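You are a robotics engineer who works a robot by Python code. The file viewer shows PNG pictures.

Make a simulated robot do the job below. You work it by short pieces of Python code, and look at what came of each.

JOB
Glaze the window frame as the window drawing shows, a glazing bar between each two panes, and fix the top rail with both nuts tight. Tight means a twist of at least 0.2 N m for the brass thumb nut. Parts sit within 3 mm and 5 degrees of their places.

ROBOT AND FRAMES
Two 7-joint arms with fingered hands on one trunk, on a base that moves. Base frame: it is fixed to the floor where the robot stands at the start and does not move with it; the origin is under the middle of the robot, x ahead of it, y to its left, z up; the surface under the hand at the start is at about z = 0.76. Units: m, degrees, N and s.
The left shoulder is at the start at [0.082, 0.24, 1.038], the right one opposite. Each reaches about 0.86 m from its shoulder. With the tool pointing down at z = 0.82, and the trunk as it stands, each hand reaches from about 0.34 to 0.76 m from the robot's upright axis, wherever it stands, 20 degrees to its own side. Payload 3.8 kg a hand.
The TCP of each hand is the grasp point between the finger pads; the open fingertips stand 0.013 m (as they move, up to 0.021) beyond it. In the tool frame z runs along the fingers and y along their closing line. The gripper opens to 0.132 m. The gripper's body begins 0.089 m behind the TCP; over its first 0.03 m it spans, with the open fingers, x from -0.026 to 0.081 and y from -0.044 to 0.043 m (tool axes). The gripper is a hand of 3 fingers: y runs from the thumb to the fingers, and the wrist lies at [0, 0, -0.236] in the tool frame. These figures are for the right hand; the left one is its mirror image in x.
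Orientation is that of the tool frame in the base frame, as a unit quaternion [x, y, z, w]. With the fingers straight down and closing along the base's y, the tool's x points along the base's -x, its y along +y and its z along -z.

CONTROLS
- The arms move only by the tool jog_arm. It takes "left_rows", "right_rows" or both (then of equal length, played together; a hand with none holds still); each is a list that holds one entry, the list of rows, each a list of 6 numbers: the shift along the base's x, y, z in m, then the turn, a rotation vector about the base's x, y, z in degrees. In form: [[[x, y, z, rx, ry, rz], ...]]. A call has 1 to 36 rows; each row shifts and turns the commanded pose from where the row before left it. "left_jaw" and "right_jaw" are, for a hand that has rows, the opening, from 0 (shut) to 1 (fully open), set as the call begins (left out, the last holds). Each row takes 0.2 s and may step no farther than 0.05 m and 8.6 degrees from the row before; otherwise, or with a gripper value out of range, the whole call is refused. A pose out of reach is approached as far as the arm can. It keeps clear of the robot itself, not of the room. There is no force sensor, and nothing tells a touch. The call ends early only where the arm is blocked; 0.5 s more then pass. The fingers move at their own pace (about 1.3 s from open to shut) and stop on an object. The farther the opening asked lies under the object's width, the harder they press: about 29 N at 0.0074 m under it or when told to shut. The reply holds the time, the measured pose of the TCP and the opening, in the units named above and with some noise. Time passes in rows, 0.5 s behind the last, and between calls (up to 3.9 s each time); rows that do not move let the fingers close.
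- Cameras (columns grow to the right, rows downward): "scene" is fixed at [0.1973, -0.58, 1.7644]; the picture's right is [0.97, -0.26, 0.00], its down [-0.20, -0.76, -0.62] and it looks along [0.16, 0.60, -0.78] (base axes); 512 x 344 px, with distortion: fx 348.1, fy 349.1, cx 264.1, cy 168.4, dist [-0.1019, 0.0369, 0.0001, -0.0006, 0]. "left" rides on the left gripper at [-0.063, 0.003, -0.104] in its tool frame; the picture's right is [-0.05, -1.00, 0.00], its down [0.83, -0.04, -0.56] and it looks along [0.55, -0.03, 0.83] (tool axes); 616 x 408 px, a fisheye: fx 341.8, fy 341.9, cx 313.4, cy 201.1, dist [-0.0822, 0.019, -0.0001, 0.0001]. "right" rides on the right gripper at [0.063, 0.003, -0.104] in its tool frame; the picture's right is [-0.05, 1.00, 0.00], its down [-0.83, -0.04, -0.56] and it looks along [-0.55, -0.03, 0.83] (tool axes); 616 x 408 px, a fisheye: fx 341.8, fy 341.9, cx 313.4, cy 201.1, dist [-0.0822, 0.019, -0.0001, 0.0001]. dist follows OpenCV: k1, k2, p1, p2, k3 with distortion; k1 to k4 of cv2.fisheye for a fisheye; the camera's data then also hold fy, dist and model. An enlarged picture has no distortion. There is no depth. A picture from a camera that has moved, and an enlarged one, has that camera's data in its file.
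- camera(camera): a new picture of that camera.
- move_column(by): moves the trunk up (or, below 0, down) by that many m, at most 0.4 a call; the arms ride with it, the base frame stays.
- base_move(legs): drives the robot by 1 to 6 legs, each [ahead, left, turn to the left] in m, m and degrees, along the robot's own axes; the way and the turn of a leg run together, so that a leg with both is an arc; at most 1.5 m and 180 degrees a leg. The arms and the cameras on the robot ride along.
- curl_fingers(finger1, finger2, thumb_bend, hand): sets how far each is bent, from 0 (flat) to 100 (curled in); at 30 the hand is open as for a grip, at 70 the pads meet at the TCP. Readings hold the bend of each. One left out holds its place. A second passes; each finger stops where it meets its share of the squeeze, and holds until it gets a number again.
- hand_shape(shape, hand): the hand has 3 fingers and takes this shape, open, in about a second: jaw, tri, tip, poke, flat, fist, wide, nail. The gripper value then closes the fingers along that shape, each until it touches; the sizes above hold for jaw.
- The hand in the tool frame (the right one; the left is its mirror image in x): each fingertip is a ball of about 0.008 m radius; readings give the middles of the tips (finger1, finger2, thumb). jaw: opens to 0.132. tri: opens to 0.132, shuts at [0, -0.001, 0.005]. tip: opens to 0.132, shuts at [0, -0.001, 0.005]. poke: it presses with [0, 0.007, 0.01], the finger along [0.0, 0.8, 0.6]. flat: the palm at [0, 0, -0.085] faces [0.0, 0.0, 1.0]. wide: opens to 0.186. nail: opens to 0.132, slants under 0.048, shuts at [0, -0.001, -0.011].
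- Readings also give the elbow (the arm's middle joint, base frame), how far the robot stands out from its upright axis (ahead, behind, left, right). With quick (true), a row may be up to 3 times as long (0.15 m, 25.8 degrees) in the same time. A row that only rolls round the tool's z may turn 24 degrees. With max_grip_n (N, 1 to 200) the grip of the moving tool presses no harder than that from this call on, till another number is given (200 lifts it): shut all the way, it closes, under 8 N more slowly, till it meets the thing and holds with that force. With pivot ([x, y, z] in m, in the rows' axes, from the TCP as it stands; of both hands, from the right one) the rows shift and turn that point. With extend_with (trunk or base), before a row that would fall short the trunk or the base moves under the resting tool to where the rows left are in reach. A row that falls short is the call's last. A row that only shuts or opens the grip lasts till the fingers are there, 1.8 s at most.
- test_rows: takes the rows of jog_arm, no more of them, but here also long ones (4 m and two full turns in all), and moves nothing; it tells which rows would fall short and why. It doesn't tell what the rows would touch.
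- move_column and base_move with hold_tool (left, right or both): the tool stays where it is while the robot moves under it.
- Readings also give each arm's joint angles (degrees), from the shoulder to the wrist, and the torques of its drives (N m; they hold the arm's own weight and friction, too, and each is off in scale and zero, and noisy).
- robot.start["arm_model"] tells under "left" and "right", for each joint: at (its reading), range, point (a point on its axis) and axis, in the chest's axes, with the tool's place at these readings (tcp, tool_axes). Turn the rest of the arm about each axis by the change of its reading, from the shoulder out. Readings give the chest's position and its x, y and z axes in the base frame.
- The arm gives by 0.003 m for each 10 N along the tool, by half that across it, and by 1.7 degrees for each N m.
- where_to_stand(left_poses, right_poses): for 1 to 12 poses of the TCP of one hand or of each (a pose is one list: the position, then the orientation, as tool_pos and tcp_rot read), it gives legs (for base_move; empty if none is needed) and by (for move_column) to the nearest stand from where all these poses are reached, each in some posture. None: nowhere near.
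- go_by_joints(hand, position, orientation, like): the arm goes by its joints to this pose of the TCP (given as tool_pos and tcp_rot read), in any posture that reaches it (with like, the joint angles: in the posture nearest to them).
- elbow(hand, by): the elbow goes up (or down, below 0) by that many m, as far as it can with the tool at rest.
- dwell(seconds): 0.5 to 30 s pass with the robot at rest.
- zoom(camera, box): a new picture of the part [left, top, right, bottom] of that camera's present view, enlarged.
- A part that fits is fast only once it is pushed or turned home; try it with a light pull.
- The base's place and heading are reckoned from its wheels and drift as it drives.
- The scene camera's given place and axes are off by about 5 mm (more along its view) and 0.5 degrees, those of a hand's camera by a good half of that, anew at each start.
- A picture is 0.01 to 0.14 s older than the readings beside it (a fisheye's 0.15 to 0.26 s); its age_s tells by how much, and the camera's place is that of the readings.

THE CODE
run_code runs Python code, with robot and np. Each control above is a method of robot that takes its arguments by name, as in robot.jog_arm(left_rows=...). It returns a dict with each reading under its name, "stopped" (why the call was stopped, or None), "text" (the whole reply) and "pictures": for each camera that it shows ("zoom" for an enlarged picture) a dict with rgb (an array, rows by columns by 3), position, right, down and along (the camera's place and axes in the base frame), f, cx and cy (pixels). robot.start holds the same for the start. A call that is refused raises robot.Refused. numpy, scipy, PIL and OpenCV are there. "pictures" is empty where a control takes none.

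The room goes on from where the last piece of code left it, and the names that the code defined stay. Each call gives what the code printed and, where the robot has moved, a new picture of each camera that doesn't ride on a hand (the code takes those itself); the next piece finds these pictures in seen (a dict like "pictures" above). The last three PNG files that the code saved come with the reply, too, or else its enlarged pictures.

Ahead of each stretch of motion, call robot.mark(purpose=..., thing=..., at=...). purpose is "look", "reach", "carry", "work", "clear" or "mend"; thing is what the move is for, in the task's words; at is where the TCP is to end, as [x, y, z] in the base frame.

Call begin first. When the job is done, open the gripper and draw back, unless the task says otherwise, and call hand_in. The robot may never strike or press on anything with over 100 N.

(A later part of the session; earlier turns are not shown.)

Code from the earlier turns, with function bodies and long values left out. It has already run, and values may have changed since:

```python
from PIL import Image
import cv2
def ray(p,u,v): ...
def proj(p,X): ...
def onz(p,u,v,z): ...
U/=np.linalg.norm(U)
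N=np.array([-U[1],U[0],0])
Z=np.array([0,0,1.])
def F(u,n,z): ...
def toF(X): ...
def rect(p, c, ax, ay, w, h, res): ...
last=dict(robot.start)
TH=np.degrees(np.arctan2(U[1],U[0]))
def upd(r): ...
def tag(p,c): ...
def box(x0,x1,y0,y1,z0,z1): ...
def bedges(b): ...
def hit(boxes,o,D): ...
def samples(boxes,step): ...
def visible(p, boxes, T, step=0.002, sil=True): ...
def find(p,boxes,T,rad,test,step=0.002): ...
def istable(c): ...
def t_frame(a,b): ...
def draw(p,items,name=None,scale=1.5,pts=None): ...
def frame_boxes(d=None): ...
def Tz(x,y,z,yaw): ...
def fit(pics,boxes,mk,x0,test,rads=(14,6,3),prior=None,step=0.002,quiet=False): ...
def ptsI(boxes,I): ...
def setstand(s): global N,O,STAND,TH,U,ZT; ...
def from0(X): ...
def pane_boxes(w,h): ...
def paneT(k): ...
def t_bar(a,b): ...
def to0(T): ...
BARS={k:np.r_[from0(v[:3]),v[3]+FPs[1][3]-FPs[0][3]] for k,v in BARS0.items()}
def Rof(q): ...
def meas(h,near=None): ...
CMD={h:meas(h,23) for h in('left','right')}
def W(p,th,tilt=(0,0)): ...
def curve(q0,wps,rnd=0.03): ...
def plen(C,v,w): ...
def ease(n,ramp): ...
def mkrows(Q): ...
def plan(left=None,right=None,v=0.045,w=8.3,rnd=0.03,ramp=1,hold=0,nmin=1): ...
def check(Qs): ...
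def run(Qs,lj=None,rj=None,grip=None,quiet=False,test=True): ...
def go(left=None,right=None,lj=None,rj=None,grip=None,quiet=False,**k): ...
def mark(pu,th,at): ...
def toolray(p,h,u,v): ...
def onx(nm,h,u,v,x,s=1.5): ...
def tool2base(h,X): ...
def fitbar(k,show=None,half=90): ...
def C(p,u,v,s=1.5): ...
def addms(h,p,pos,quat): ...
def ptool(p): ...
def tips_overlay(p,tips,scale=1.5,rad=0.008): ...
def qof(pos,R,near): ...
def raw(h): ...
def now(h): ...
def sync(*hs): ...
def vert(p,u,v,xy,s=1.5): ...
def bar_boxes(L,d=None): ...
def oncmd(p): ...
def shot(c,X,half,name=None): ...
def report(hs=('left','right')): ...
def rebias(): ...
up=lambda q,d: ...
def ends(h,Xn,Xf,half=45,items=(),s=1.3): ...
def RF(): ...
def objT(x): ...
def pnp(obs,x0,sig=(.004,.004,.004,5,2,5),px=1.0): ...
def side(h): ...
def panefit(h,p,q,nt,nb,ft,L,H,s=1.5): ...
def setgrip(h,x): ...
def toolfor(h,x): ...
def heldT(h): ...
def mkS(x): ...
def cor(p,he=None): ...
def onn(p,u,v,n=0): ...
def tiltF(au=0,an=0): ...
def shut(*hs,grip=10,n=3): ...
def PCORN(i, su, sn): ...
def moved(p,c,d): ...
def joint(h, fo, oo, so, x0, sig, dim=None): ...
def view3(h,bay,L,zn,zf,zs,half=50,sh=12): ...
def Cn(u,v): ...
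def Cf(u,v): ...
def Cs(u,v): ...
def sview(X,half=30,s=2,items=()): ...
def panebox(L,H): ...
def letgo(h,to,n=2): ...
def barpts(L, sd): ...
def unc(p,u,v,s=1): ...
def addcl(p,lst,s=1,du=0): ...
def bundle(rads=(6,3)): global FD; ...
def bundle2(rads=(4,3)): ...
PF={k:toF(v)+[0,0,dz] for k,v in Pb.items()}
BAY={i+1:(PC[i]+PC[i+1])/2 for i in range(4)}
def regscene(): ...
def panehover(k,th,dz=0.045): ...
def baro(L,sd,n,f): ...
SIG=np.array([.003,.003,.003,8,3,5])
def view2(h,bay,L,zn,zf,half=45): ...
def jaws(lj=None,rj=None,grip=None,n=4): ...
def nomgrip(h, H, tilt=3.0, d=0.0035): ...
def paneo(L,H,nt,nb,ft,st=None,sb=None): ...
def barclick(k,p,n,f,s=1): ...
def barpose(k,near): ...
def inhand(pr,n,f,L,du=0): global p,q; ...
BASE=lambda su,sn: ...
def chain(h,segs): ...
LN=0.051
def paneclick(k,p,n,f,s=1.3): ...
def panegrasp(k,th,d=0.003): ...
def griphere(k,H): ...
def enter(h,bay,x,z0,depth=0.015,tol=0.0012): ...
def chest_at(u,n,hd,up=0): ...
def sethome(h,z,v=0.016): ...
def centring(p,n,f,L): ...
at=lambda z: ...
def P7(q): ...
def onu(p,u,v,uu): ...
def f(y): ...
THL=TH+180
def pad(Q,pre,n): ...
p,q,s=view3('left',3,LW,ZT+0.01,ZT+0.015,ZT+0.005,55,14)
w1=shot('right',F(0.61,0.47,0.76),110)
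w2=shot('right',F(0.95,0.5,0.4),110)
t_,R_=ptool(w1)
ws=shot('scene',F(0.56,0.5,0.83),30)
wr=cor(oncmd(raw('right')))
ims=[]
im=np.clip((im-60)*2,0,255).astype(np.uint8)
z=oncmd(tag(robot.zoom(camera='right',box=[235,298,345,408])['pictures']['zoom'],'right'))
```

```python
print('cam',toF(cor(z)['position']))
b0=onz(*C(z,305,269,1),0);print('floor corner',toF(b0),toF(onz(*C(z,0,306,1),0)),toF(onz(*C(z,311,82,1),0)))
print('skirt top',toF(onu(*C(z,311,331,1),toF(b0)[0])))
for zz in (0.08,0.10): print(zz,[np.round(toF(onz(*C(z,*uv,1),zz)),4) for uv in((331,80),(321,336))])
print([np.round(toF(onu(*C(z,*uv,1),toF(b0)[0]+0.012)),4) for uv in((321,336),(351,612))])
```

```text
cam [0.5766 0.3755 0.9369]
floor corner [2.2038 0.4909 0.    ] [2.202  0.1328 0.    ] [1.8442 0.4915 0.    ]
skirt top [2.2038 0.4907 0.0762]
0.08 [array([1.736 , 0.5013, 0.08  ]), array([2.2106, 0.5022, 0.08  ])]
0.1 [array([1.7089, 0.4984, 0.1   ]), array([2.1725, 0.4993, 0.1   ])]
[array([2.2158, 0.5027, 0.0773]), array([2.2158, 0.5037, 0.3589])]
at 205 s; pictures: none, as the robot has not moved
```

```python
a=onz(*C(w1,163,211,1),0.768);b=onz(*C(w1,145,408,1),0.768);c=(a+b)/2
BARS['F'][:3]=[c[0],c[1],0.766];print(toF(c),np.linalg.norm(a-b))
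thF=BARS['F'][3]-180
gF=W([*BARS['F'][:2],0.766+0.0088],thF,tiltF(8,0));gF[:3]-=0.0012*N
mark('clear','short pink pane',up(CMD['left'],0.06))
jaws(lj=0.014,n=2)
cl=CMD['left'].copy();hl=panehover('yelN',THL,0.045)
Q=plan(left=[up(cl,0.06),W(F(-0.125,-0.014,1.0),THL),hl],rnd=[0.02,0.05],hold=2)
Qr=chain('right',[([np.r_[gF[:3]+0.03*Z-0.006*N,gF[3:]],up(gF,0.012)],dict(v=0.018,rnd=0.015)),([gF],dict(v=0.005,ramp=0,hold=2))])['right']
n=max(len(Qr),len(Q['left']));Q={'left':pad(Q['left'],0,n),'right':pad(Qr,0,n)}
mark('reach','glazing bar',gF)
run(Q)
pr=shot('right',BARS['F'][:3]+[0,0,0.002],170);pl=shot('left',F(*PF['yelN']),100)
ims=[draw(pr,[],None,1,pts=np.array([Tz(*BARS['F'])[0]@[s_*LN/2,0,.002]+BARS['F'][:3] for s_ in(-1,1)])),draw(pl,[],None,1,pts=np.array([F(*(PF['yelN']+[s_*LN/2,0,0])) for s_ in(-1,1)]))]
Image.fromarray(np.hstack(ims)).save('o.png')
```

```text
[0.6123 0.4476 0.768 ] 0.05019549594042
open 0.0146 0.0225
left cmd F [-137.   -14.5  869.9] err [ 1.1 -0.3 -1.3 -0.1  0.  -0.2] open 0.0147 q [105  66 -85  66 -80  81 -11] elb [-0.05 -0.3   1.14]
right cmd F [612.3 446.4 774.8] err [0.7 0.9 2.  0.2 0.2 0.4] open 0.0221 q [  96   75 -100   56  -70   59 -154] elb [0.73 0.16 1.12]
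at 210 s; pictures: scene, o.png
```

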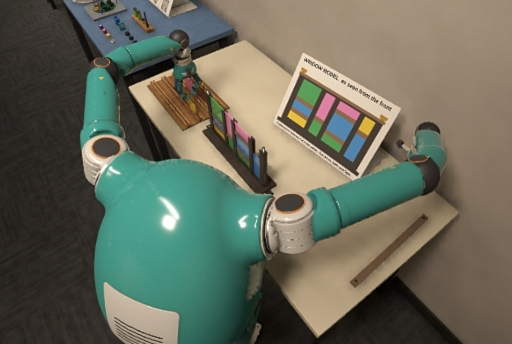

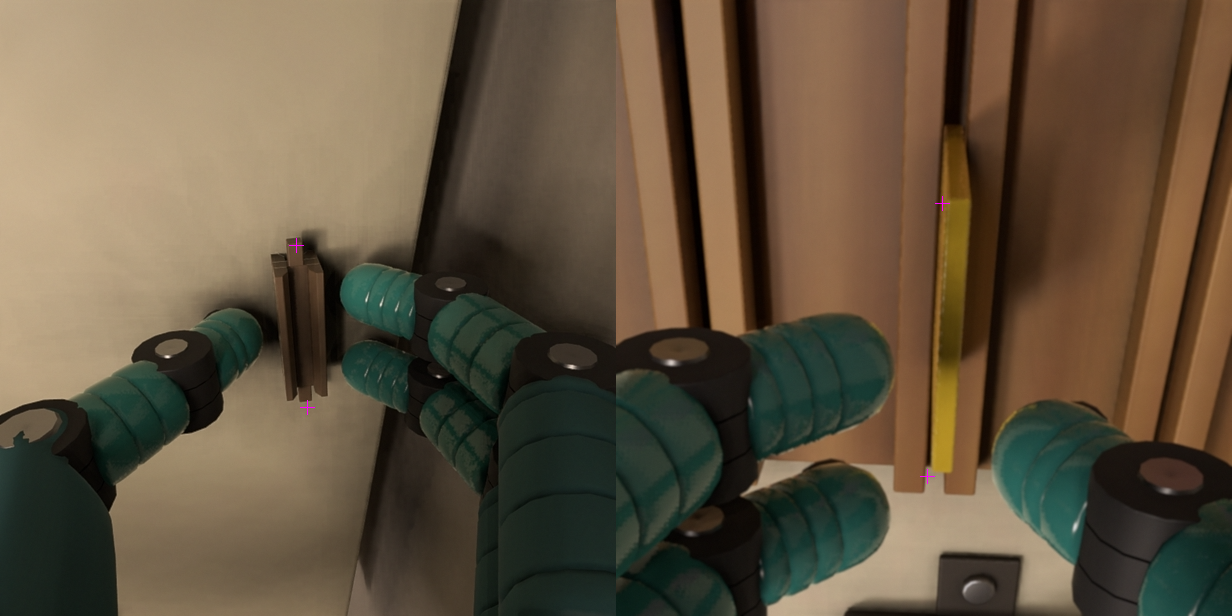

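```python
m=now('right');print(m-CMD['right'],last['right_tool_pos'],last['right_fingertips'],last['right_bend'],last['right_joint torques'])
print([np.round(toF(Rof(m).apply(t)+m[:3]),4) for t in last['right_fingertips']])
print(centring(pr,(294,239),(305,401),LN))
paneclick('yelN',pl,(959-616,199),(941-616,472),1)
```

```text
[0.0004 0.0004 0.0015 0.1586 0.1616 0.4168] [0.902, 0.0188, 0.7773] [[0.012, 0.0185, 0.0046], [-0.0123, 0.0195, 0.0043], [0.0, -0.0195, 0.0039]] [63.0, 63.0, 63.0] [7.28, 5.68, 3.27, -3.76, -0.13, -0.25, 0.01]
[array([0.5981, 0.4645, 0.7741]), array([0.6222, 0.4681, 0.7748]), array([0.6142, 0.4282, 0.7699])]
[ 3.4715 -0.1302  3.9   ]
yelN [-137.6  -11.9  824.5] len 50.9 moved [-0.6  2.6 -0.4]
at 210 s; pictures: none, as the robot has not moved
```

```python
gl=panegrasp('yelN',THL,0.002)
g2=np.r_[CMD['right'][:2],0.7742,CMD['right'][3],tiltF(5,0)]
mark('reach','narrow yellow pane',gl)
go(left=[up(gl,0.02),gl],right=[g2],v=0.016,hold=2,rnd=0.01)
m=now('right');print([np.round(toF(Rof(m).apply(t)+m[:3]),4) for t in last['right_fingertips']],last['right_joint torques'])
pr=shot('right',BARS['F'][:3]+[0,0,0.002],100);pl=shot('left',F(*PF['yelN']),120)
ims=[draw(pr,[],None,1,pts=np.array([Tz(*BARS['F'])[0]@[s_*LN/2,0,.002]+BARS['F'][:3] for s_ in(-1,1)])),draw(pl,[],None,1,pts=np.array([F(*(PF['yelN']+[s_*LN/2,0,0])) for s_ in(-1,1)]))]
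Image.fromarray(np.hstack(ims)).save('o.png')
```

```text
left cmd F [-137.6  -13.2  822.5] err [ 1.7  0.  -0.4 -0.2  0.4 -0.2] open 0.0147 q [102  60 -86  60 -81  80 -12] elb [-0.05 -0.28  1.12]
right cmd F [612.3 446.4 774.2] err [ 1.5 -0.1  2.   0.   0.1  0.4] open 0.0216 q [  95   72  -99   50  -67   64 -158] elb [0.72 0.17 1.11]
[array([0.5992, 0.4656, 0.7727]), array([0.6233, 0.4691, 0.7732]), array([0.615 , 0.4293, 0.7708])] [7.39, 6.3, 2.84, -3.01, 0.04, 0.28, 0.01]
at 211 s; pictures: scene, o.png
```

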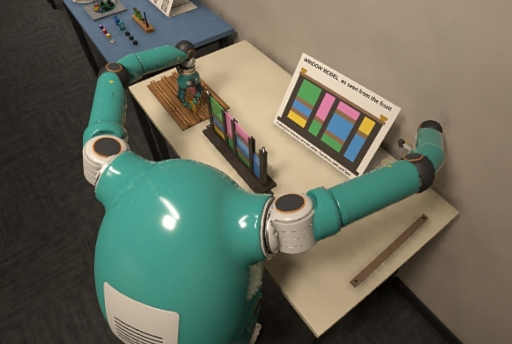

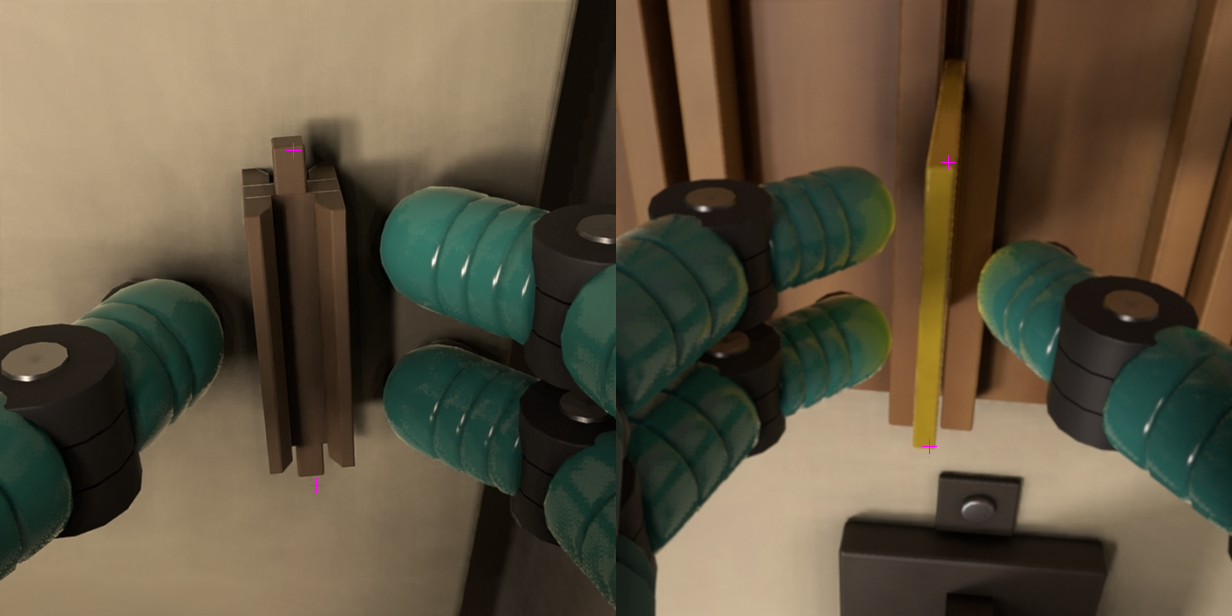

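```python
def barinhand(h,pr,n,f,L,sd,yaw):
    global p,q
    p=q=pr
    x=pnp(baro(L,sd,n,[(a[0]+616,a[1]) if a else None for a in f]),[*toF(CMD[h][:3]-0.008*Z),0,0,yaw],sig=(.003,.003,.003,5,2,5));setgrip(h,x);return x
x=barinhand('right',pr,[(246,208),(345,210),(243,170),(335,165),(288,144)],[(270,473),(355,466),(311,475)],LN,-1,thF-TH)
```

```text
pose [613.38 447.42 762.14   0.92  -1.48   5.78] +- [0.19 0.06 0.36 0.42 0.36 0.15] res [-0.6  4.8 -0.5 -4.3  2.  -0.6 -1.4 -1.9  1.7  1.1 -0.2 -0.8 -1.4 -0.5  0.3  2.2]
in hand [-1.0371 -0.1678 12.1022]
at 211 s; pictures: none, as the robot has not moved
```

```python
g2=up(CMD['right'],-0.0027);g2[:3]+=0.0005*U
mark('reach','glazing bar',g2)
go(right=[g2],v=0.004,ramp=0)
jaws(rj=0.0,grip=15,n=5)
mark('reach','narrow yellow pane',CMD['left'])
jaws(lj=0.0,grip=25,n=3)
HY=0.06
griphere('yelN',HY)
pr=shot('right',BARS['F'][:3]+[0,0,0.002],100);pl=shot('left',F(*PF['yelN']),120)
Image.fromarray(np.hstack([pr['rgb'],pl['rgb']])).save('o.png');report()
```

```text
right cmd F [612.8 446.4 771.5] err [ 1.4  0.3  4.6 -0.   0.2  0.4] open 0.0218 q [  95   72  -98   50  -67   63 -158] elb [0.72 0.17 1.11]
open 0.0147 0.0111
open 0.0 0.0111
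in hand [ 0.     -5.0429 57.8791]
left cmd F [-137.6  -13.2  822.5] err [-0.1 -0.   1.4  0.   0.3 -0.1] open 0.0 q [102  60 -86  60 -81  80 -12] elb [-0.05 -0.28  1.12]
right cmd F [612.8 446.4 771.5] err [-0.8  0.1  2.5 -0.  -0.1  0.4] open 0.0111 q [  95   72  -99   50  -67   63 -158] elb [0.71 0.17 1.11]
at 215 s; pictures: scene, o.png
```

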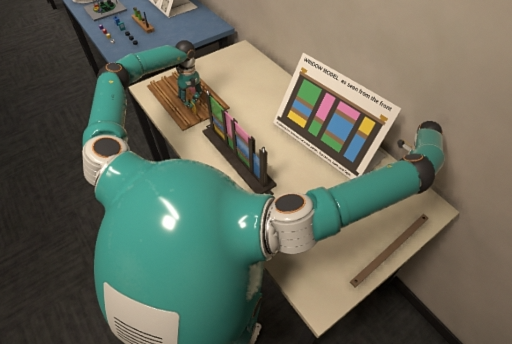

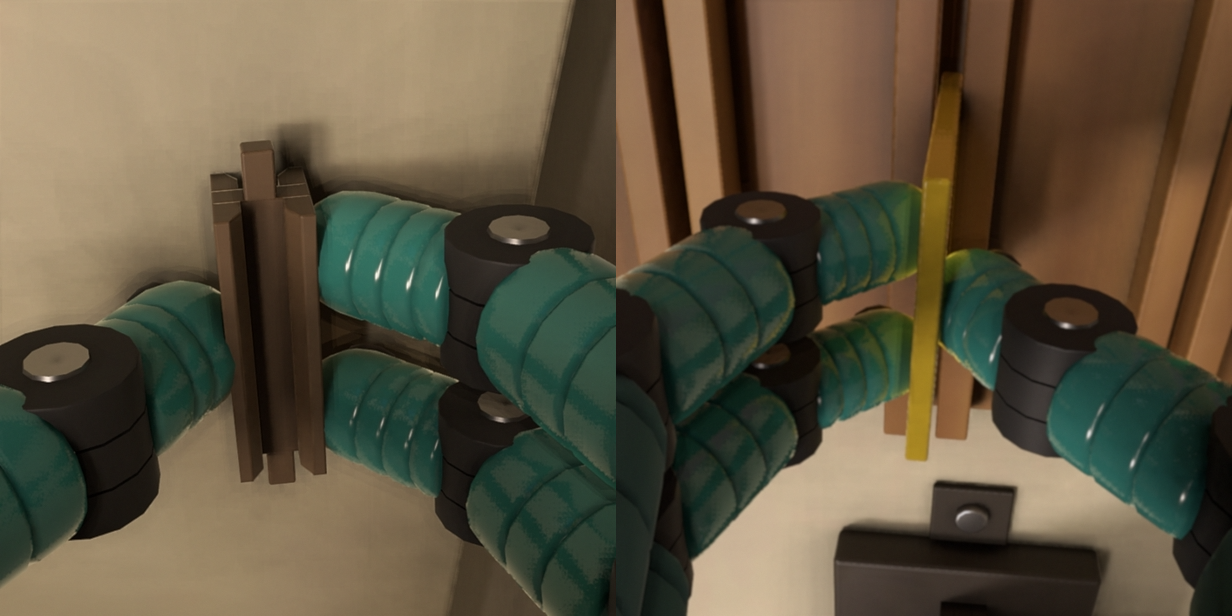

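```python
c=CMD['right'].copy();t=np.r_[c[:3]+0.022*Z-0.004*N,c[3:]]
mark('carry','glazing bar',t)
go(right=[up(c,0.008),t],v=0.006,ramp=0,hold=2,rnd=0.004)
pr=shot('right',CMD['right'][:3]-0.006*Z,100)
Image.fromarray(pr['rgb']).save('o.png');print(last['right_fingertips'])
```

```text
right cmd F [612.8 442.4 793.5] err [ 1.2 -0.7 -1.2  0.   0.   0.3] open 0.0109 q [  97   75  -99   54  -69   65 -156] elb [0.72 0.16 1.13]
[[0.0114, 0.0106, 0.0046], [-0.0123, 0.0107, 0.005], [-0.0001, -0.0131, 0.0028]]
at 216 s; pictures: scene, o.png
```

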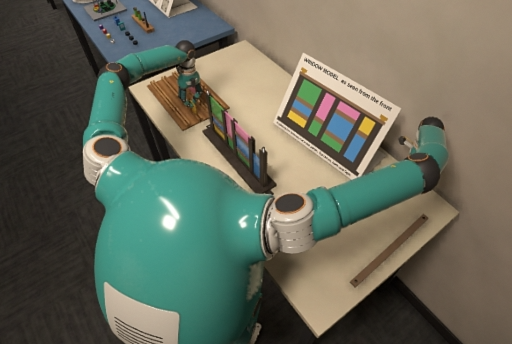

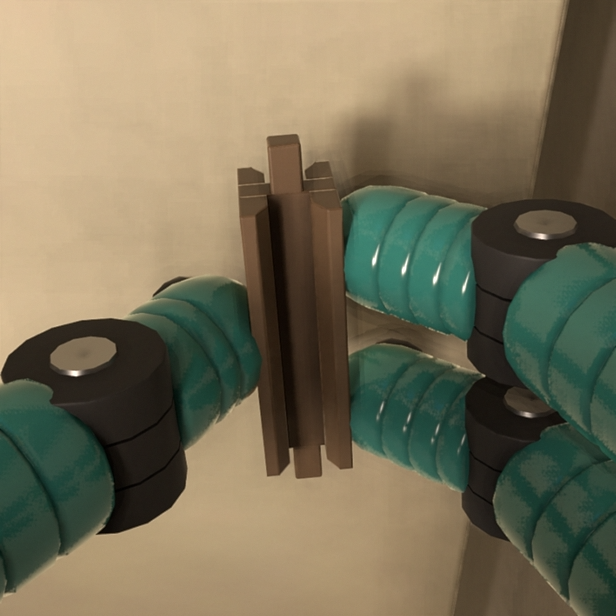

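```python
x=barinhand('right',pr,[(239,209),(342,209),(237,168),(330,162),(284,143)],[(267,476),(353,468),(308,477)],LN,-1,thF-TH)
hr=toolfor('right',[BAY[4],0,ZT+0.014,0,0,0]);print(hr)
c=CMD['right'].copy();cl=CMD['left'].copy()
wl=toolfor('left',[-0.02,-0.02,0.985,0,0,0])
Q=plan(right=[W(F(0.64,0.40,0.84),c[3],c[4:]),W(F(0.66,0.27,0.96),c[3],hr[4:]),np.r_[F(0.42,0.07,1.005),hr[3:]],up(hr,0.027),hr],left=[up(cl,0.07),np.r_[F(-0.125,-0.015,1.035),wl[3:]],wl],rnd={'right':[0.04,0.08,0.06,0.02],'left':[0.02,0.05]},hold=2)
for a,b in zip(Q['right'],Q['left']): print(np.round(toF(a[:3]),3),round(a[3]),np.round(toF(b[:3]),3))
print(check(Q))
```

```text
pose [613.53 442.4  783.68   0.26  -1.04   5.93] +- [0.19 0.06 0.35 0.41 0.35 0.14] res [ 0.8  4.4 -1.  -3.6  1.7 -0.6 -0.8 -1.6  0.5  0.5 -0.5 -0.8 -1.4 -0.3  0.5  2. ]
in hand [-0.6002 -0.9503  9.7771]
[  0.3696   0.1395   0.9745 -67.7026   2.2922  -4.2148]
[0.613 0.442 0.794] -62 [-0.138 -0.013  0.823]
[0.622 0.429 0.808] -62 [-0.138 -0.013  0.832]
[0.637 0.4   0.839] -62 [-0.138 -0.013  0.851]
[0.645 0.369 0.869] -62 [-0.138 -0.013  0.87 ]
[0.65  0.337 0.898] -62 [-0.137 -0.013  0.889]
[0.651 0.304 0.927] -62 [-0.136 -0.013  0.908]
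[0.641 0.268 0.951] -62 [-0.135 -0.014  0.927]
[0.616 0.235 0.967] -63 [-0.133 -0.014  0.945]
[0.584 0.206 0.974] -64 [-0.131 -0.014  0.964]
[0.55  0.178 0.981] -64 [-0.13  -0.014  0.983]
[0.517 0.15  0.987] -65 [-0.126 -0.015  1.002]
[0.483 0.122 0.993] -66 [-0.118 -0.015  1.019]
[0.449 0.095 0.999] -67 [-0.104 -0.016  1.031]
[0.414 0.069 1.003] -67 [-0.086 -0.017  1.037]
[0.376 0.045 1.004] -68 [-0.067 -0.018  1.039]
[0.338 0.023 1.003] -68 [-0.048 -0.02   1.041]
[0.301 0.001 0.996] -68 [-0.029 -0.021  1.042]
[0.299 0.    0.975] -68 [-0.02  -0.021  1.043]
[0.299 0.    0.975] -68 [-0.02  -0.021  1.043]
[0.299 0.    0.975] -68 [-0.02  -0.021  1.043]
every row is in reach
at 216 s; pictures: scene
```

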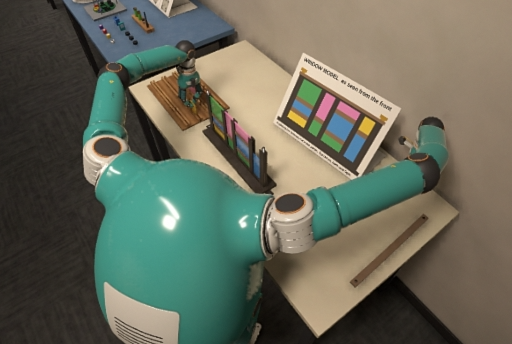

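```python
mark('carry','glazing bar',hr)
run(Q)
p,q=view2('right',4,LN,ZT+0.008,ZT+0.008)
Image.fromarray(np.hstack([p['rgb'],q['rgb']])).save('o.png')
```

```text
left cmd F [ -20.   -21.3 1043.1] err [ 1.8  0.9 -1.  -0.2  0.2  0.3] open 0.0 q [123  67 -82  81 -72 101   8] elb [-0.03 -0.3   1.23]
right cmd F [299.    0.1 974.5] err [ 0.3 -0.2 -1.7  0.1  0.   0.3] open 0.0101 q [132  49 -88 117 -73  80 -54] elb [0.55 0.13 1.27]
at 220 s; pictures: scene, o.png
```

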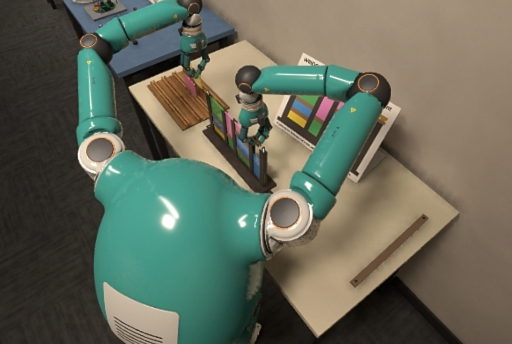

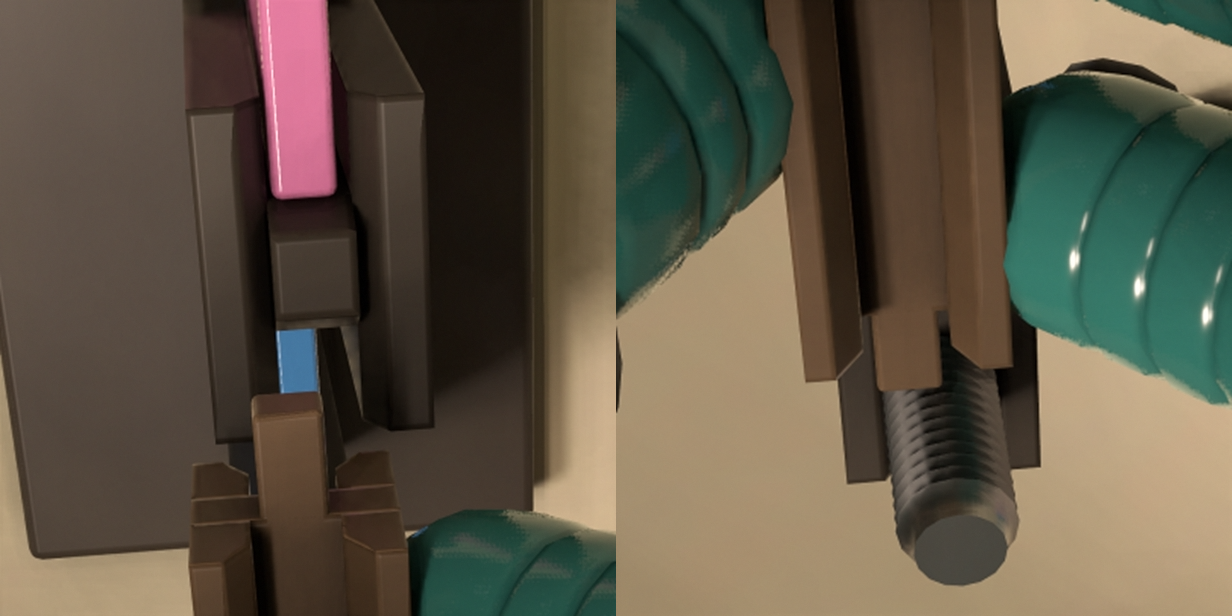

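```python
fo=[(PCORN(4,-1,-1),Cn(186,111)),(PCORN(4,-1,1),Cn(424,95)),(PCORN(4,1,-1),Cn(216,443)),(PCORN(4,1,1),Cn(434,428)),(BASE(1,-1),Cn(33,558)),(PCORN(5,1,-1),Cf(848,484)),(PCORN(5,1,1),Cf(1041,466))]
oo=baro(LN,-1,[(190,563),(408,547),(192,465),(389,452),(287,412)],[(806,381),(1013,366),(910,389)])
x=joint('right',fo,oo,[],[BAY[4],0,ZT+0.014,0,0,0],SIG)
```

```text
part [298.52  -2.47 963.38   1.02  -0.26   0.26] +- [0.1  0.04 0.2  0.2  0.17 0.07] dH 0.0 
hand off [-0.63 -2.42 -1.55 -0.28  0.06 -0.03] res [-0.8 -0.4  0.6 -0.9 -0.2  1.8  0.9  0.4 -0.2  1.1 -0.6 -1.2  0.1 -0.2  0.   0.2 -0.5  0.1  1.4 -0.7 -1.4 -1.9  0.8  1.4  0.6  0.  -1.1 -1.1  0.3  1.9]
at 220 s; pictures: none, as the robot has not moved
```

```python
setgrip('right',x)
a=toolfor('right',[BAY[4],0,ZT+0.0094,0,0,0])
mark('carry','glazing bar',a)
go(right=[a],v=0.004,ramp=0,hold=2)
p,q=view2('right',4,LN,ZT+0.005,ZT+0.005)
Image.fromarray(np.hstack([p['rgb'],q['rgb']])).save('o.png')
```

```text
in hand [ 0.3739 -3.5187 10.892 ]
right cmd F [300.    2.8 971.2] err [ 0.6 -0.7 -1.2  0.2 -0.   0.3] open 0.0101 q [132  50 -88 117 -73  79 -55] elb [0.56 0.13 1.26]
at 221 s; pictures: scene, o.png
```

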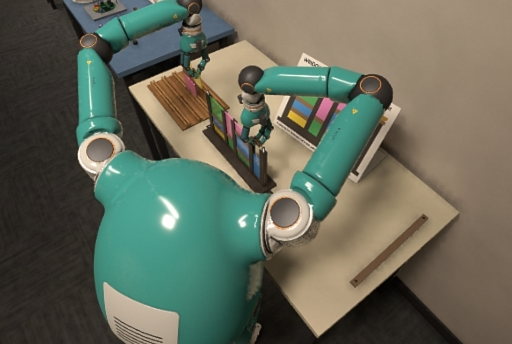

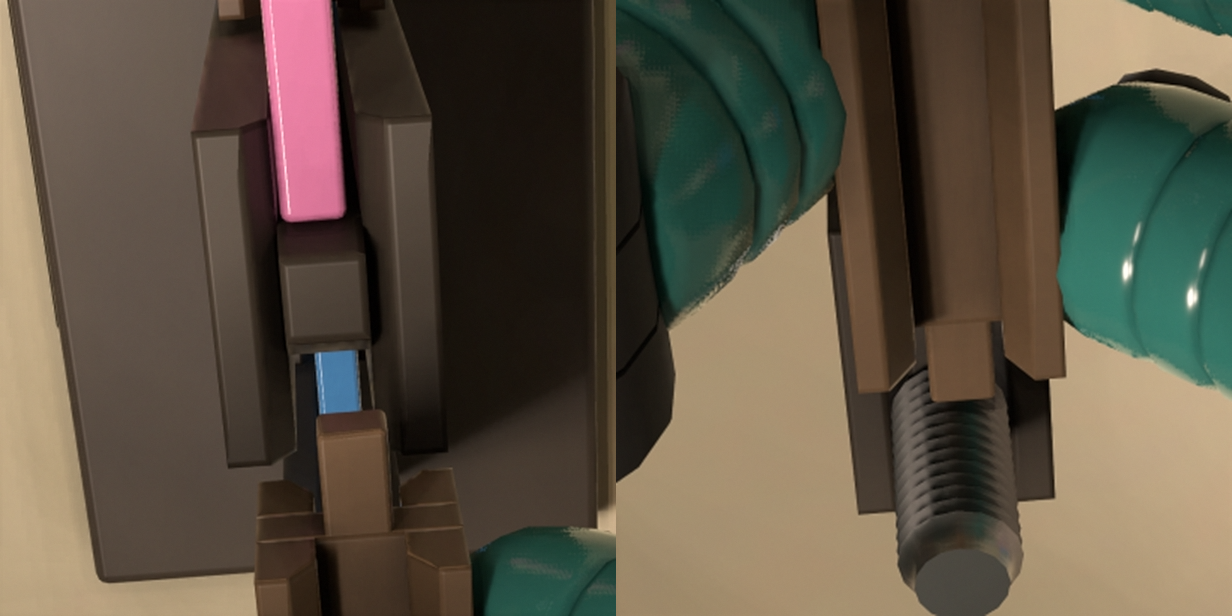

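```python
fo=[(PCORN(4,-1,-1),Cn(192,134)),(PCORN(4,-1,1),Cn(431,118)),(PCORN(4,1,-1),Cn(228,468)),(PCORN(4,1,1),Cn(447,450)),(BASE(1,-1),Cn(99,583)),(PCORN(5,-1,-1),Cf(828,235)),(PCORN(5,1,-1),Cf(858,514)),(PCORN(5,1,1),Cf(1055,497))]
oo=baro(LN,-1,[(255,583),(471,567),(258,482),(453,468),(352,430)],[(860,392),(1066,376),(963,400)])
x=joint('right',fo,oo,[],[BAY[4],0,ZT+0.009,0,0,0],SIG)
```

```text
part [298.97   0.98 961.5    0.26   0.77   0.02] +- [0.1  0.04 0.2  0.2  0.17 0.07] dH 0.0 
hand off [-1.   -1.51 -0.48 -0.14 -0.03 -0.04] res [-1.2 -0.4  0.6 -1.3 -0.1  1.   1.1  2.8 -0.2  0.7 -0.8 -2.7  0.3 -0.3  0.2  0.8  0.2 -0.8 -0.1 -0.6  0.9 -1.2 -1.4 -1.2  0.4  2.8 -0.2  0.1 -0.6  0.2  0.8
  0.4]
at 221 s; pictures: none, as the robot has not moved
```

```python
x2=x.copy();x2[3:]=[0,0.4,0];x2[1]=0.0009
setgrip('right',x2)
a=toolfor('right',[BAY[4],0,ZT+0.0088,0,0,0])
go(right=[a],v=0.004,ramp=0,hold=2)
p,q=view2('right',4,LN,ZT+0.005,ZT+0.005)
Image.fromarray(np.hstack([p['rgb'],q['rgb']])).save('o.png')
```

```text
in hand [ 0.9223 -2.5305  9.5646]
right cmd F [300.5   1.9 969.2] err [ 1.5  0.1 -0.4  0.2  0.2  0.3] open 0.0101 q [132  50 -88 117 -73  79 -54] elb [0.56 0.13 1.26]
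at 222 s; pictures: scene, o.png
```

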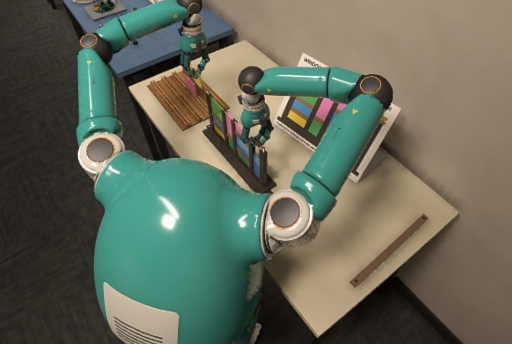

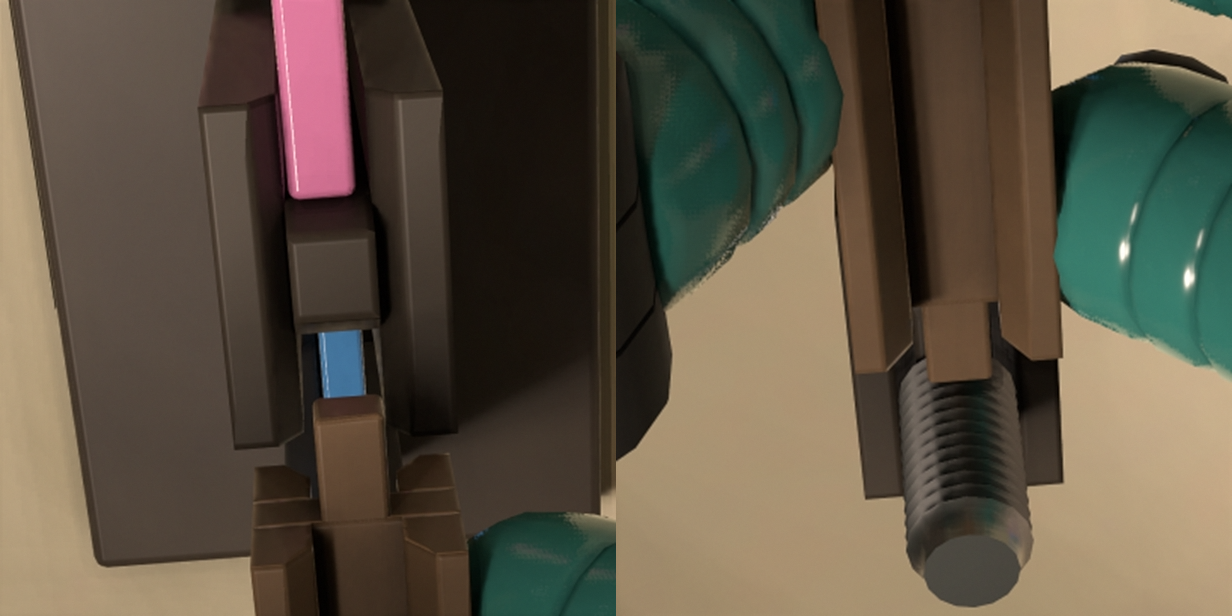

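```python
fo=[(PCORN(4,-1,-1),Cn(199,109)),(PCORN(4,-1,1),Cn(442,94)),(PCORN(4,1,-1),Cn(234,449)),(PCORN(4,1,1),Cn(457,433)),(BASE(1,-1),Cn(97,567)),(PCORN(5,1,-1),Cf(865,499)),(PCORN(5,1,1),Cf(1063,483))]
oo=baro(LN,-1,[(251,568),(468,552),(255,467),(450,453),(349,415)],[(856,374),(1062,358),(960,381)])
x=joint('right',fo,oo,[],[BAY[4],0,ZT+0.009,0,0,0],SIG)
if abs(x[0]-BAY[4])<0.0006 and abs(x[1])<0.0006:
    mark('carry','glazing bar',F(BAY[4],0,0.897))
    enter('right',4,x,ZT+0.009,0.017)
    p,q=view2('right',4,LN,ZT-0.005,ZT-0.005)
    Image.fromarray(np.hstack([p['rgb'],q['rgb']])).save('o.png')
```

```text
part [299.54   0.25 960.36   0.39   0.66   0.03] +- [0.1  0.04 0.2  0.2  0.17 0.07] dH 0.0 
hand off [-0.89 -1.33  0.28  0.    0.04 -0.02] res [-1.1  0.3  0.6 -1.7  0.3  1.3  0.9  1.1  0.   0.5 -0.6 -0.6 -0.1 -0.6  0.2 -0.7 -0.  -0.2  0.5 -1.2 -0.9 -1.   0.1  2.4  0.  -0.5 -0.2 -0.   0.3  1.1]
in hand [ 0.8916 -2.2252  8.7264]
right cmd F [300.5   1.6 951.5] err [ 0.6 -0.5  3.2  0.1  0.6  0.3] open 0.0113 q [130  50 -89 118 -75  78 -53] elb [0.55 0.13 1.25]
at 223 s; pictures: scene, o.png
```

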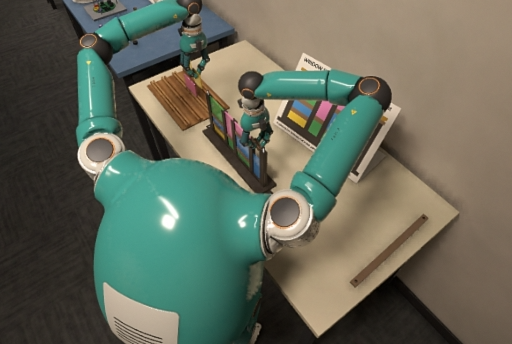

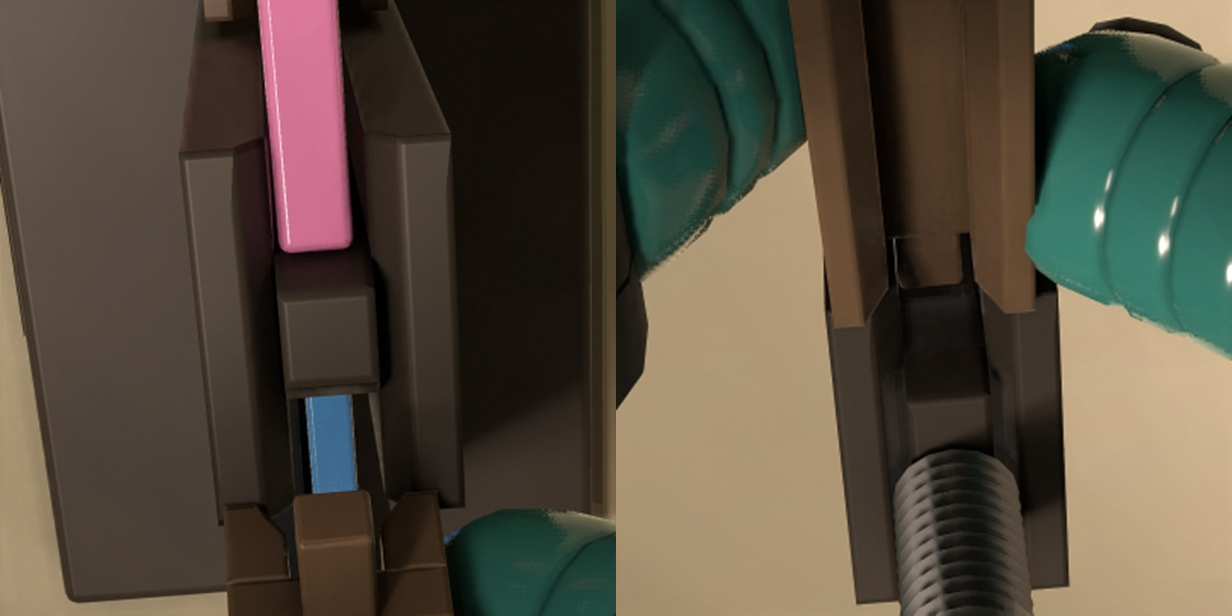

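```python
pr=shot('right',F(BAY[4],0,ZT),100)
s=shot('scene',F(BAY[4],0,ZT),16)
b=cv2.resize(s['rgb'],None,fx=616/s['rgb'].shape[0],fy=616/s['rgb'].shape[0],interpolation=cv2.INTER_CUBIC)[:616]
Image.fromarray(np.hstack([pr['rgb'],b])).save('o.png')
pl=shot('left',F(BAY[4],0,ZT),30);Image.fromarray(pl['rgb']).save('o2.png')
print(last['right_fingertips'],last['right_joint torques'])
```

```text
[[0.0114, 0.0106, 0.0046], [-0.012, 0.0113, 0.0057], [0.0003, -0.012, 0.0033]] [6.87, 1.36, 3.0, -2.67, 0.01, -0.13, 0.01]
at 223 s; pictures: o.png, o2.png
```

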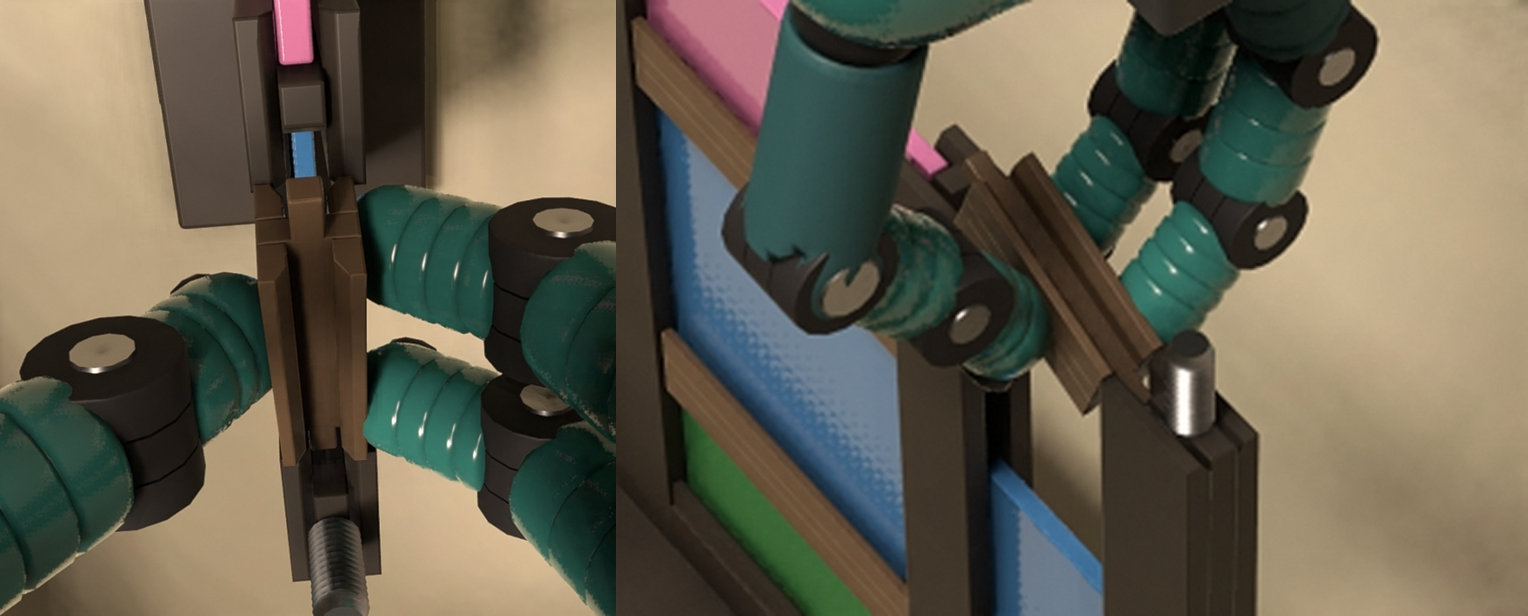

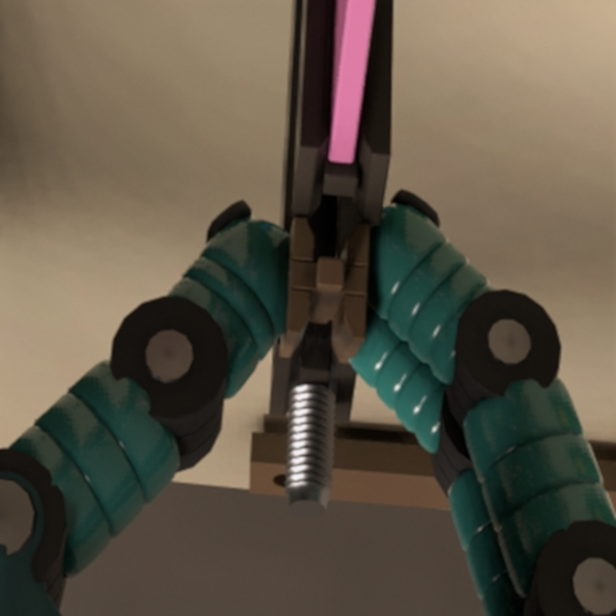

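```python
Cw=lambda u,v:C(pr,u,v,1);sc=616/s['rgb'].shape[0];Cz=lambda u,v:C(s,u-616,v,sc)
fo=[(PCORN(4,-1,-1),Cw(234,17)),(PCORN(4,-1,1),Cw(359,10)),(PCORN(4,1,-1),Cw(248,195)),(PCORN(4,1,1),Cw(365,185)),(PCORN(5,1,-1),Cw(292,580)),(PCORN(5,1,1),Cw(380,575)),(BASE(1,-1),Cw(179,228))]
B=barpts(LN,-1);a_=LN/2-0.006
oo=[(B['ntl'],Cw(260,283)),(B['ntr'],Cw(366,275)),(B['nbl'],Cw(255,185)),(B['nbr'],Cw(352,177)),(B['nk'],Cw(307,199)),(B['ftl'],Cw(283,464)),(B['ftr'],Cw(367,458))]
so=[([a_,-.006,-.008],Cz(1085,412)),([a_,-.006,.008],Cz(1111,374)),([-a_,-.006,.008],Cz(967,157))]
x=joint('right',fo,oo,so,[BAY[4],0,ZT,0,25,0],np.array([.003,.003,.004,8,10,5]))
R,t=objT(x)
print([np.round(toF(R@np.array(v)+t)*1e3,1) for v in([-a_,0,-.008],[a_,0,-.008],[a_,0,.008],[LN/2,0,0])])
m=now('right');print([np.round(R.T@(Rof(m).apply(tp)+m[:3]-t)*1e3,1) for tp in last['right_fingertips']])
```

```text
part [298.24  -0.14 953.39  -0.75  22.75   0.47] +- [0.08 0.07 0.12 0.33 0.21 0.14] dH 0.0 
hand off [-1.24 -1.72  5.3  -0.05  0.15  0.18] res [-2.4  2.4 -0.8  0.8  1.6 -2.6 -0.7 -0.8 -2.3 -0.5 -1.9 -2.6  0.4  1.5 -1.1  2.1  3.3  0.4 -2.2 -2.5  2.2 -3.1  0.2  1.6  1.7  2.6  1.9  0.8 -3.9 -5.  -6.9
 -4.6  3.6 14.3]
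[array([277.2,  -0.4, 953.6]), array([313.1,  -0.1, 938.5]), array([319.3,   0.1, 953.2]), array([321.8,  -0. , 943.5])]
[array([-5.9, 13.9, -5.4]), array([16.2, 14.4,  2.3]), array([ 4.4, -8.9, -1.7])]
at 223 s; pictures: none, as the robot has not moved
```

```python
setgrip('right',np.array([0.2985,-0.0001,0.9473,-0.3,22.75,0.3]))
a0=toolfor('right',[0.2985,0,0.9520,0,22.75,0]);a1=toolfor('right',[0.3000,0,0.9578,0,8,0])
Q=chain('right',[([a0],dict(v=0.005,ramp=0)),([a1],dict(v=0.004,w=3.8,ramp=0,hold=2))])
print(check(Q),len(Q['right']))
mark('mend','glazing bar',a1)
run(Q)
p,q=view2('right',4,LN,ZT+0.005,ZT+0.005)
s=shot('scene',F(BAY[4],0,ZT+0.005),10)
b=cv2.resize(s['rgb'],None,fx=2,fy=2,interpolation=cv2.INTER_CUBIC)[38:654,204:820]
Image.fromarray(np.hstack([p['rgb'],q['rgb'],b])).save('o.png')
```

```text
in hand [ 1.9218 -2.0258  4.137 ]
every row is in reach 8
right cmd F [300.8   1.7 962.4] err [ 0.7 -1.3 -2.   0.1  0.1  0.1] open 0.0107 q [132  40 -91 104 -66  90 -59] elb [0.5  0.12 1.25]
at 225 s; pictures: scene, o.png
```

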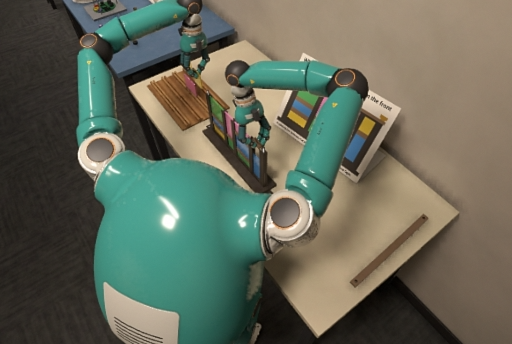

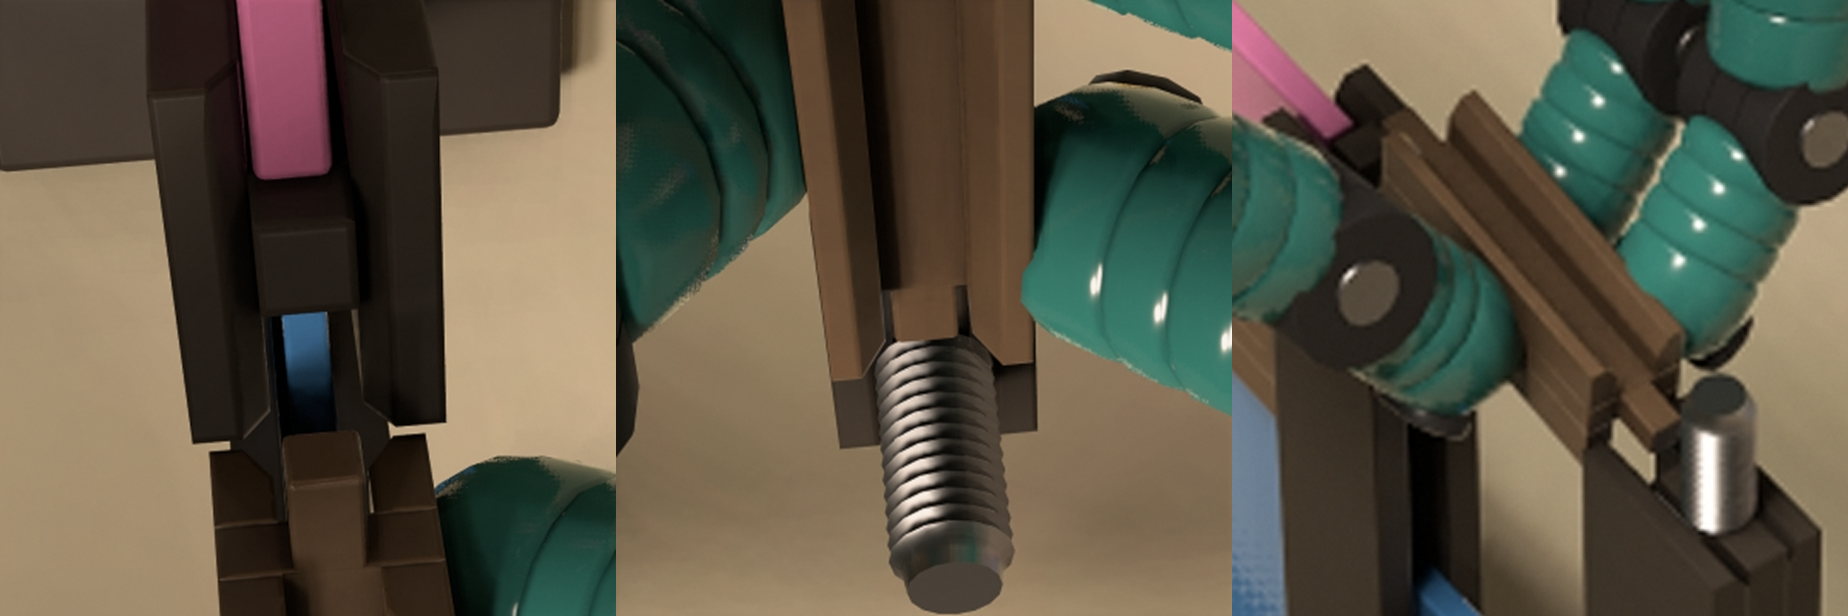

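```python
fo=[(PCORN(4,-1,-1),Cn(149,95)),(PCORN(4,-1,1),Cn(439,70)),(PCORN(4,1,-1),Cn(193,443)),(PCORN(4,1,1),Cn(446,422)),(BASE(1,1),Cn(558,125)),(PCORN(5,1,-1),Cf(840,448)),(PCORN(5,1,1),Cf(1037,431))]
oo=baro(LN,-1,[None,None,(209,451),(425,434),(324,481)],[(833,380),(1033,363),(927,339)])+[([-a_,-.006,-.002],Cn(214,527)),([-a_,-.006,.002],Cn(219,580)),([-a_,.006,.002],Cn(443,561))]
so=[([a_,-.006,.008],Cs(1592,378)),([-a_,-.006,.008],Cs(1383,128)),([-a_,.006,.008],Cs(1473,91)),([a_,.006,.008],Cs(1681,327))]
for X,uv in((PCORN(4,-1,1),(1367,64)),(PCORN(5,-1,-1),(1583,462)),(PCORN(5,1,1),(1820,527))):
    pp,u_,v_=Cs(*uv);print(proj(pp,F(*X))-[u_,v_])
x=joint('right',fo,oo,[],[BAY[4],0,ZT+0.007,0,8,0],np.array([.003,.003,.004,8,10,5]))
xs=joint('right',fo,oo,so,[BAY[4],0,ZT+0.007,0,8,0],np.array([.003,.003,.004,8,10,5]))
for y in(x,xs):
    R,t=objT(y)
    print([np.round(toF(R@np.array(v)+t)*1e3,1) for v in([-a_,0,-.008],[a_,0,-.008],[a_,0,.008],[LN/2,0,0])])
```

```text
[-1.3075  1.0709]
[-1.3015 -4.3852]
[-0.1209  2.419 ]
part [300.72  -0.22 956.13  -0.19   5.79  -0.15] +- [0.19 0.03 0.22 0.21 0.15 0.07] dH 0.0 
hand off [-1.56 -2.17 -0.81 -0.14 -0.03 -0.07] res [-1.2 -0.9  0.4  0.7  0.3  0.4  0.8  0.1 -0.1  0.6 -0.5  0.1  0.4 -0.9  0.6  0.4 -0.2 -0.6  0.8  2.5 -0.4 -0.2 -0.7 -1.5  0.9  1.9  0.  -0.5 -1.9 -0.8  0.9
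 -1.2]
part [300.06  -0.19 956.91  -0.68   6.15  -0.21] +- [0.05 0.03 0.06 0.19 0.1  0.07] dH 0.0 
hand off [-1.68 -2.12 -0.61 -0.14  0.03 -0.05] res [-1.4 -0.6 -0.4  1.3 -0.1 -0.   0.  -0.   0.6  1.4 -1.1 -1.  -0.5 -1.8 -0.7 -0.2  0.  -2.3  2.1  2.8 -0.3  1.2  0.4 -1.3  0.6  1.9 -0.4 -0.2 -1.6  0.2  2.8
 -1.2 -1.6  0.5 -3.   5.1 -2.1 -3.3  0.6  2.3]
[array([280.5,  -0.2, 950.1]), array([319.3,  -0.3, 946.2]), array([320.9,  -0.2, 962.1]), array([326.1,  -0.3, 953.6])]
[array([279.8,  -0.2, 951. ]), array([318.6,  -0.4, 946.9]), array([320.3,  -0.2, 962.8]), array([325.4,  -0.3, 954.2])]
at 225 s; pictures: none, as the robot has not moved
```

```python
setgrip('right',np.array([0.3003,-0.0002,0.9565,0,6.0,0]))
a1=toolfor('right',[0.3002,0,0.9540,0,3.2,0])
go(right=[a1],v=0.0015,w=1.5,ramp=0,hold=2)
p,q=view2('right',4,LN,ZT+0.002,ZT+0.002)
s=shot('scene',F(BAY[4],0,ZT+0.005),10)
b=cv2.resize(s['rgb'],None,fx=2,fy=2,interpolation=cv2.INTER_CUBIC)[38:654,204:820]
Image.fromarray(np.hstack([p['rgb'],q['rgb'],b])).save('o.png')
```

```text
in hand [ 1.9524 -2.3183  5.4536]
right cmd F [300.4   1.9 959.9] err [ 1.   0.3 -0.4  0.1 -0.   0. ] open 0.0095 q [131  38 -91 102 -64  93 -60] elb [0.49 0.11 1.25]
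at 226 s; pictures: scene, o.png
```

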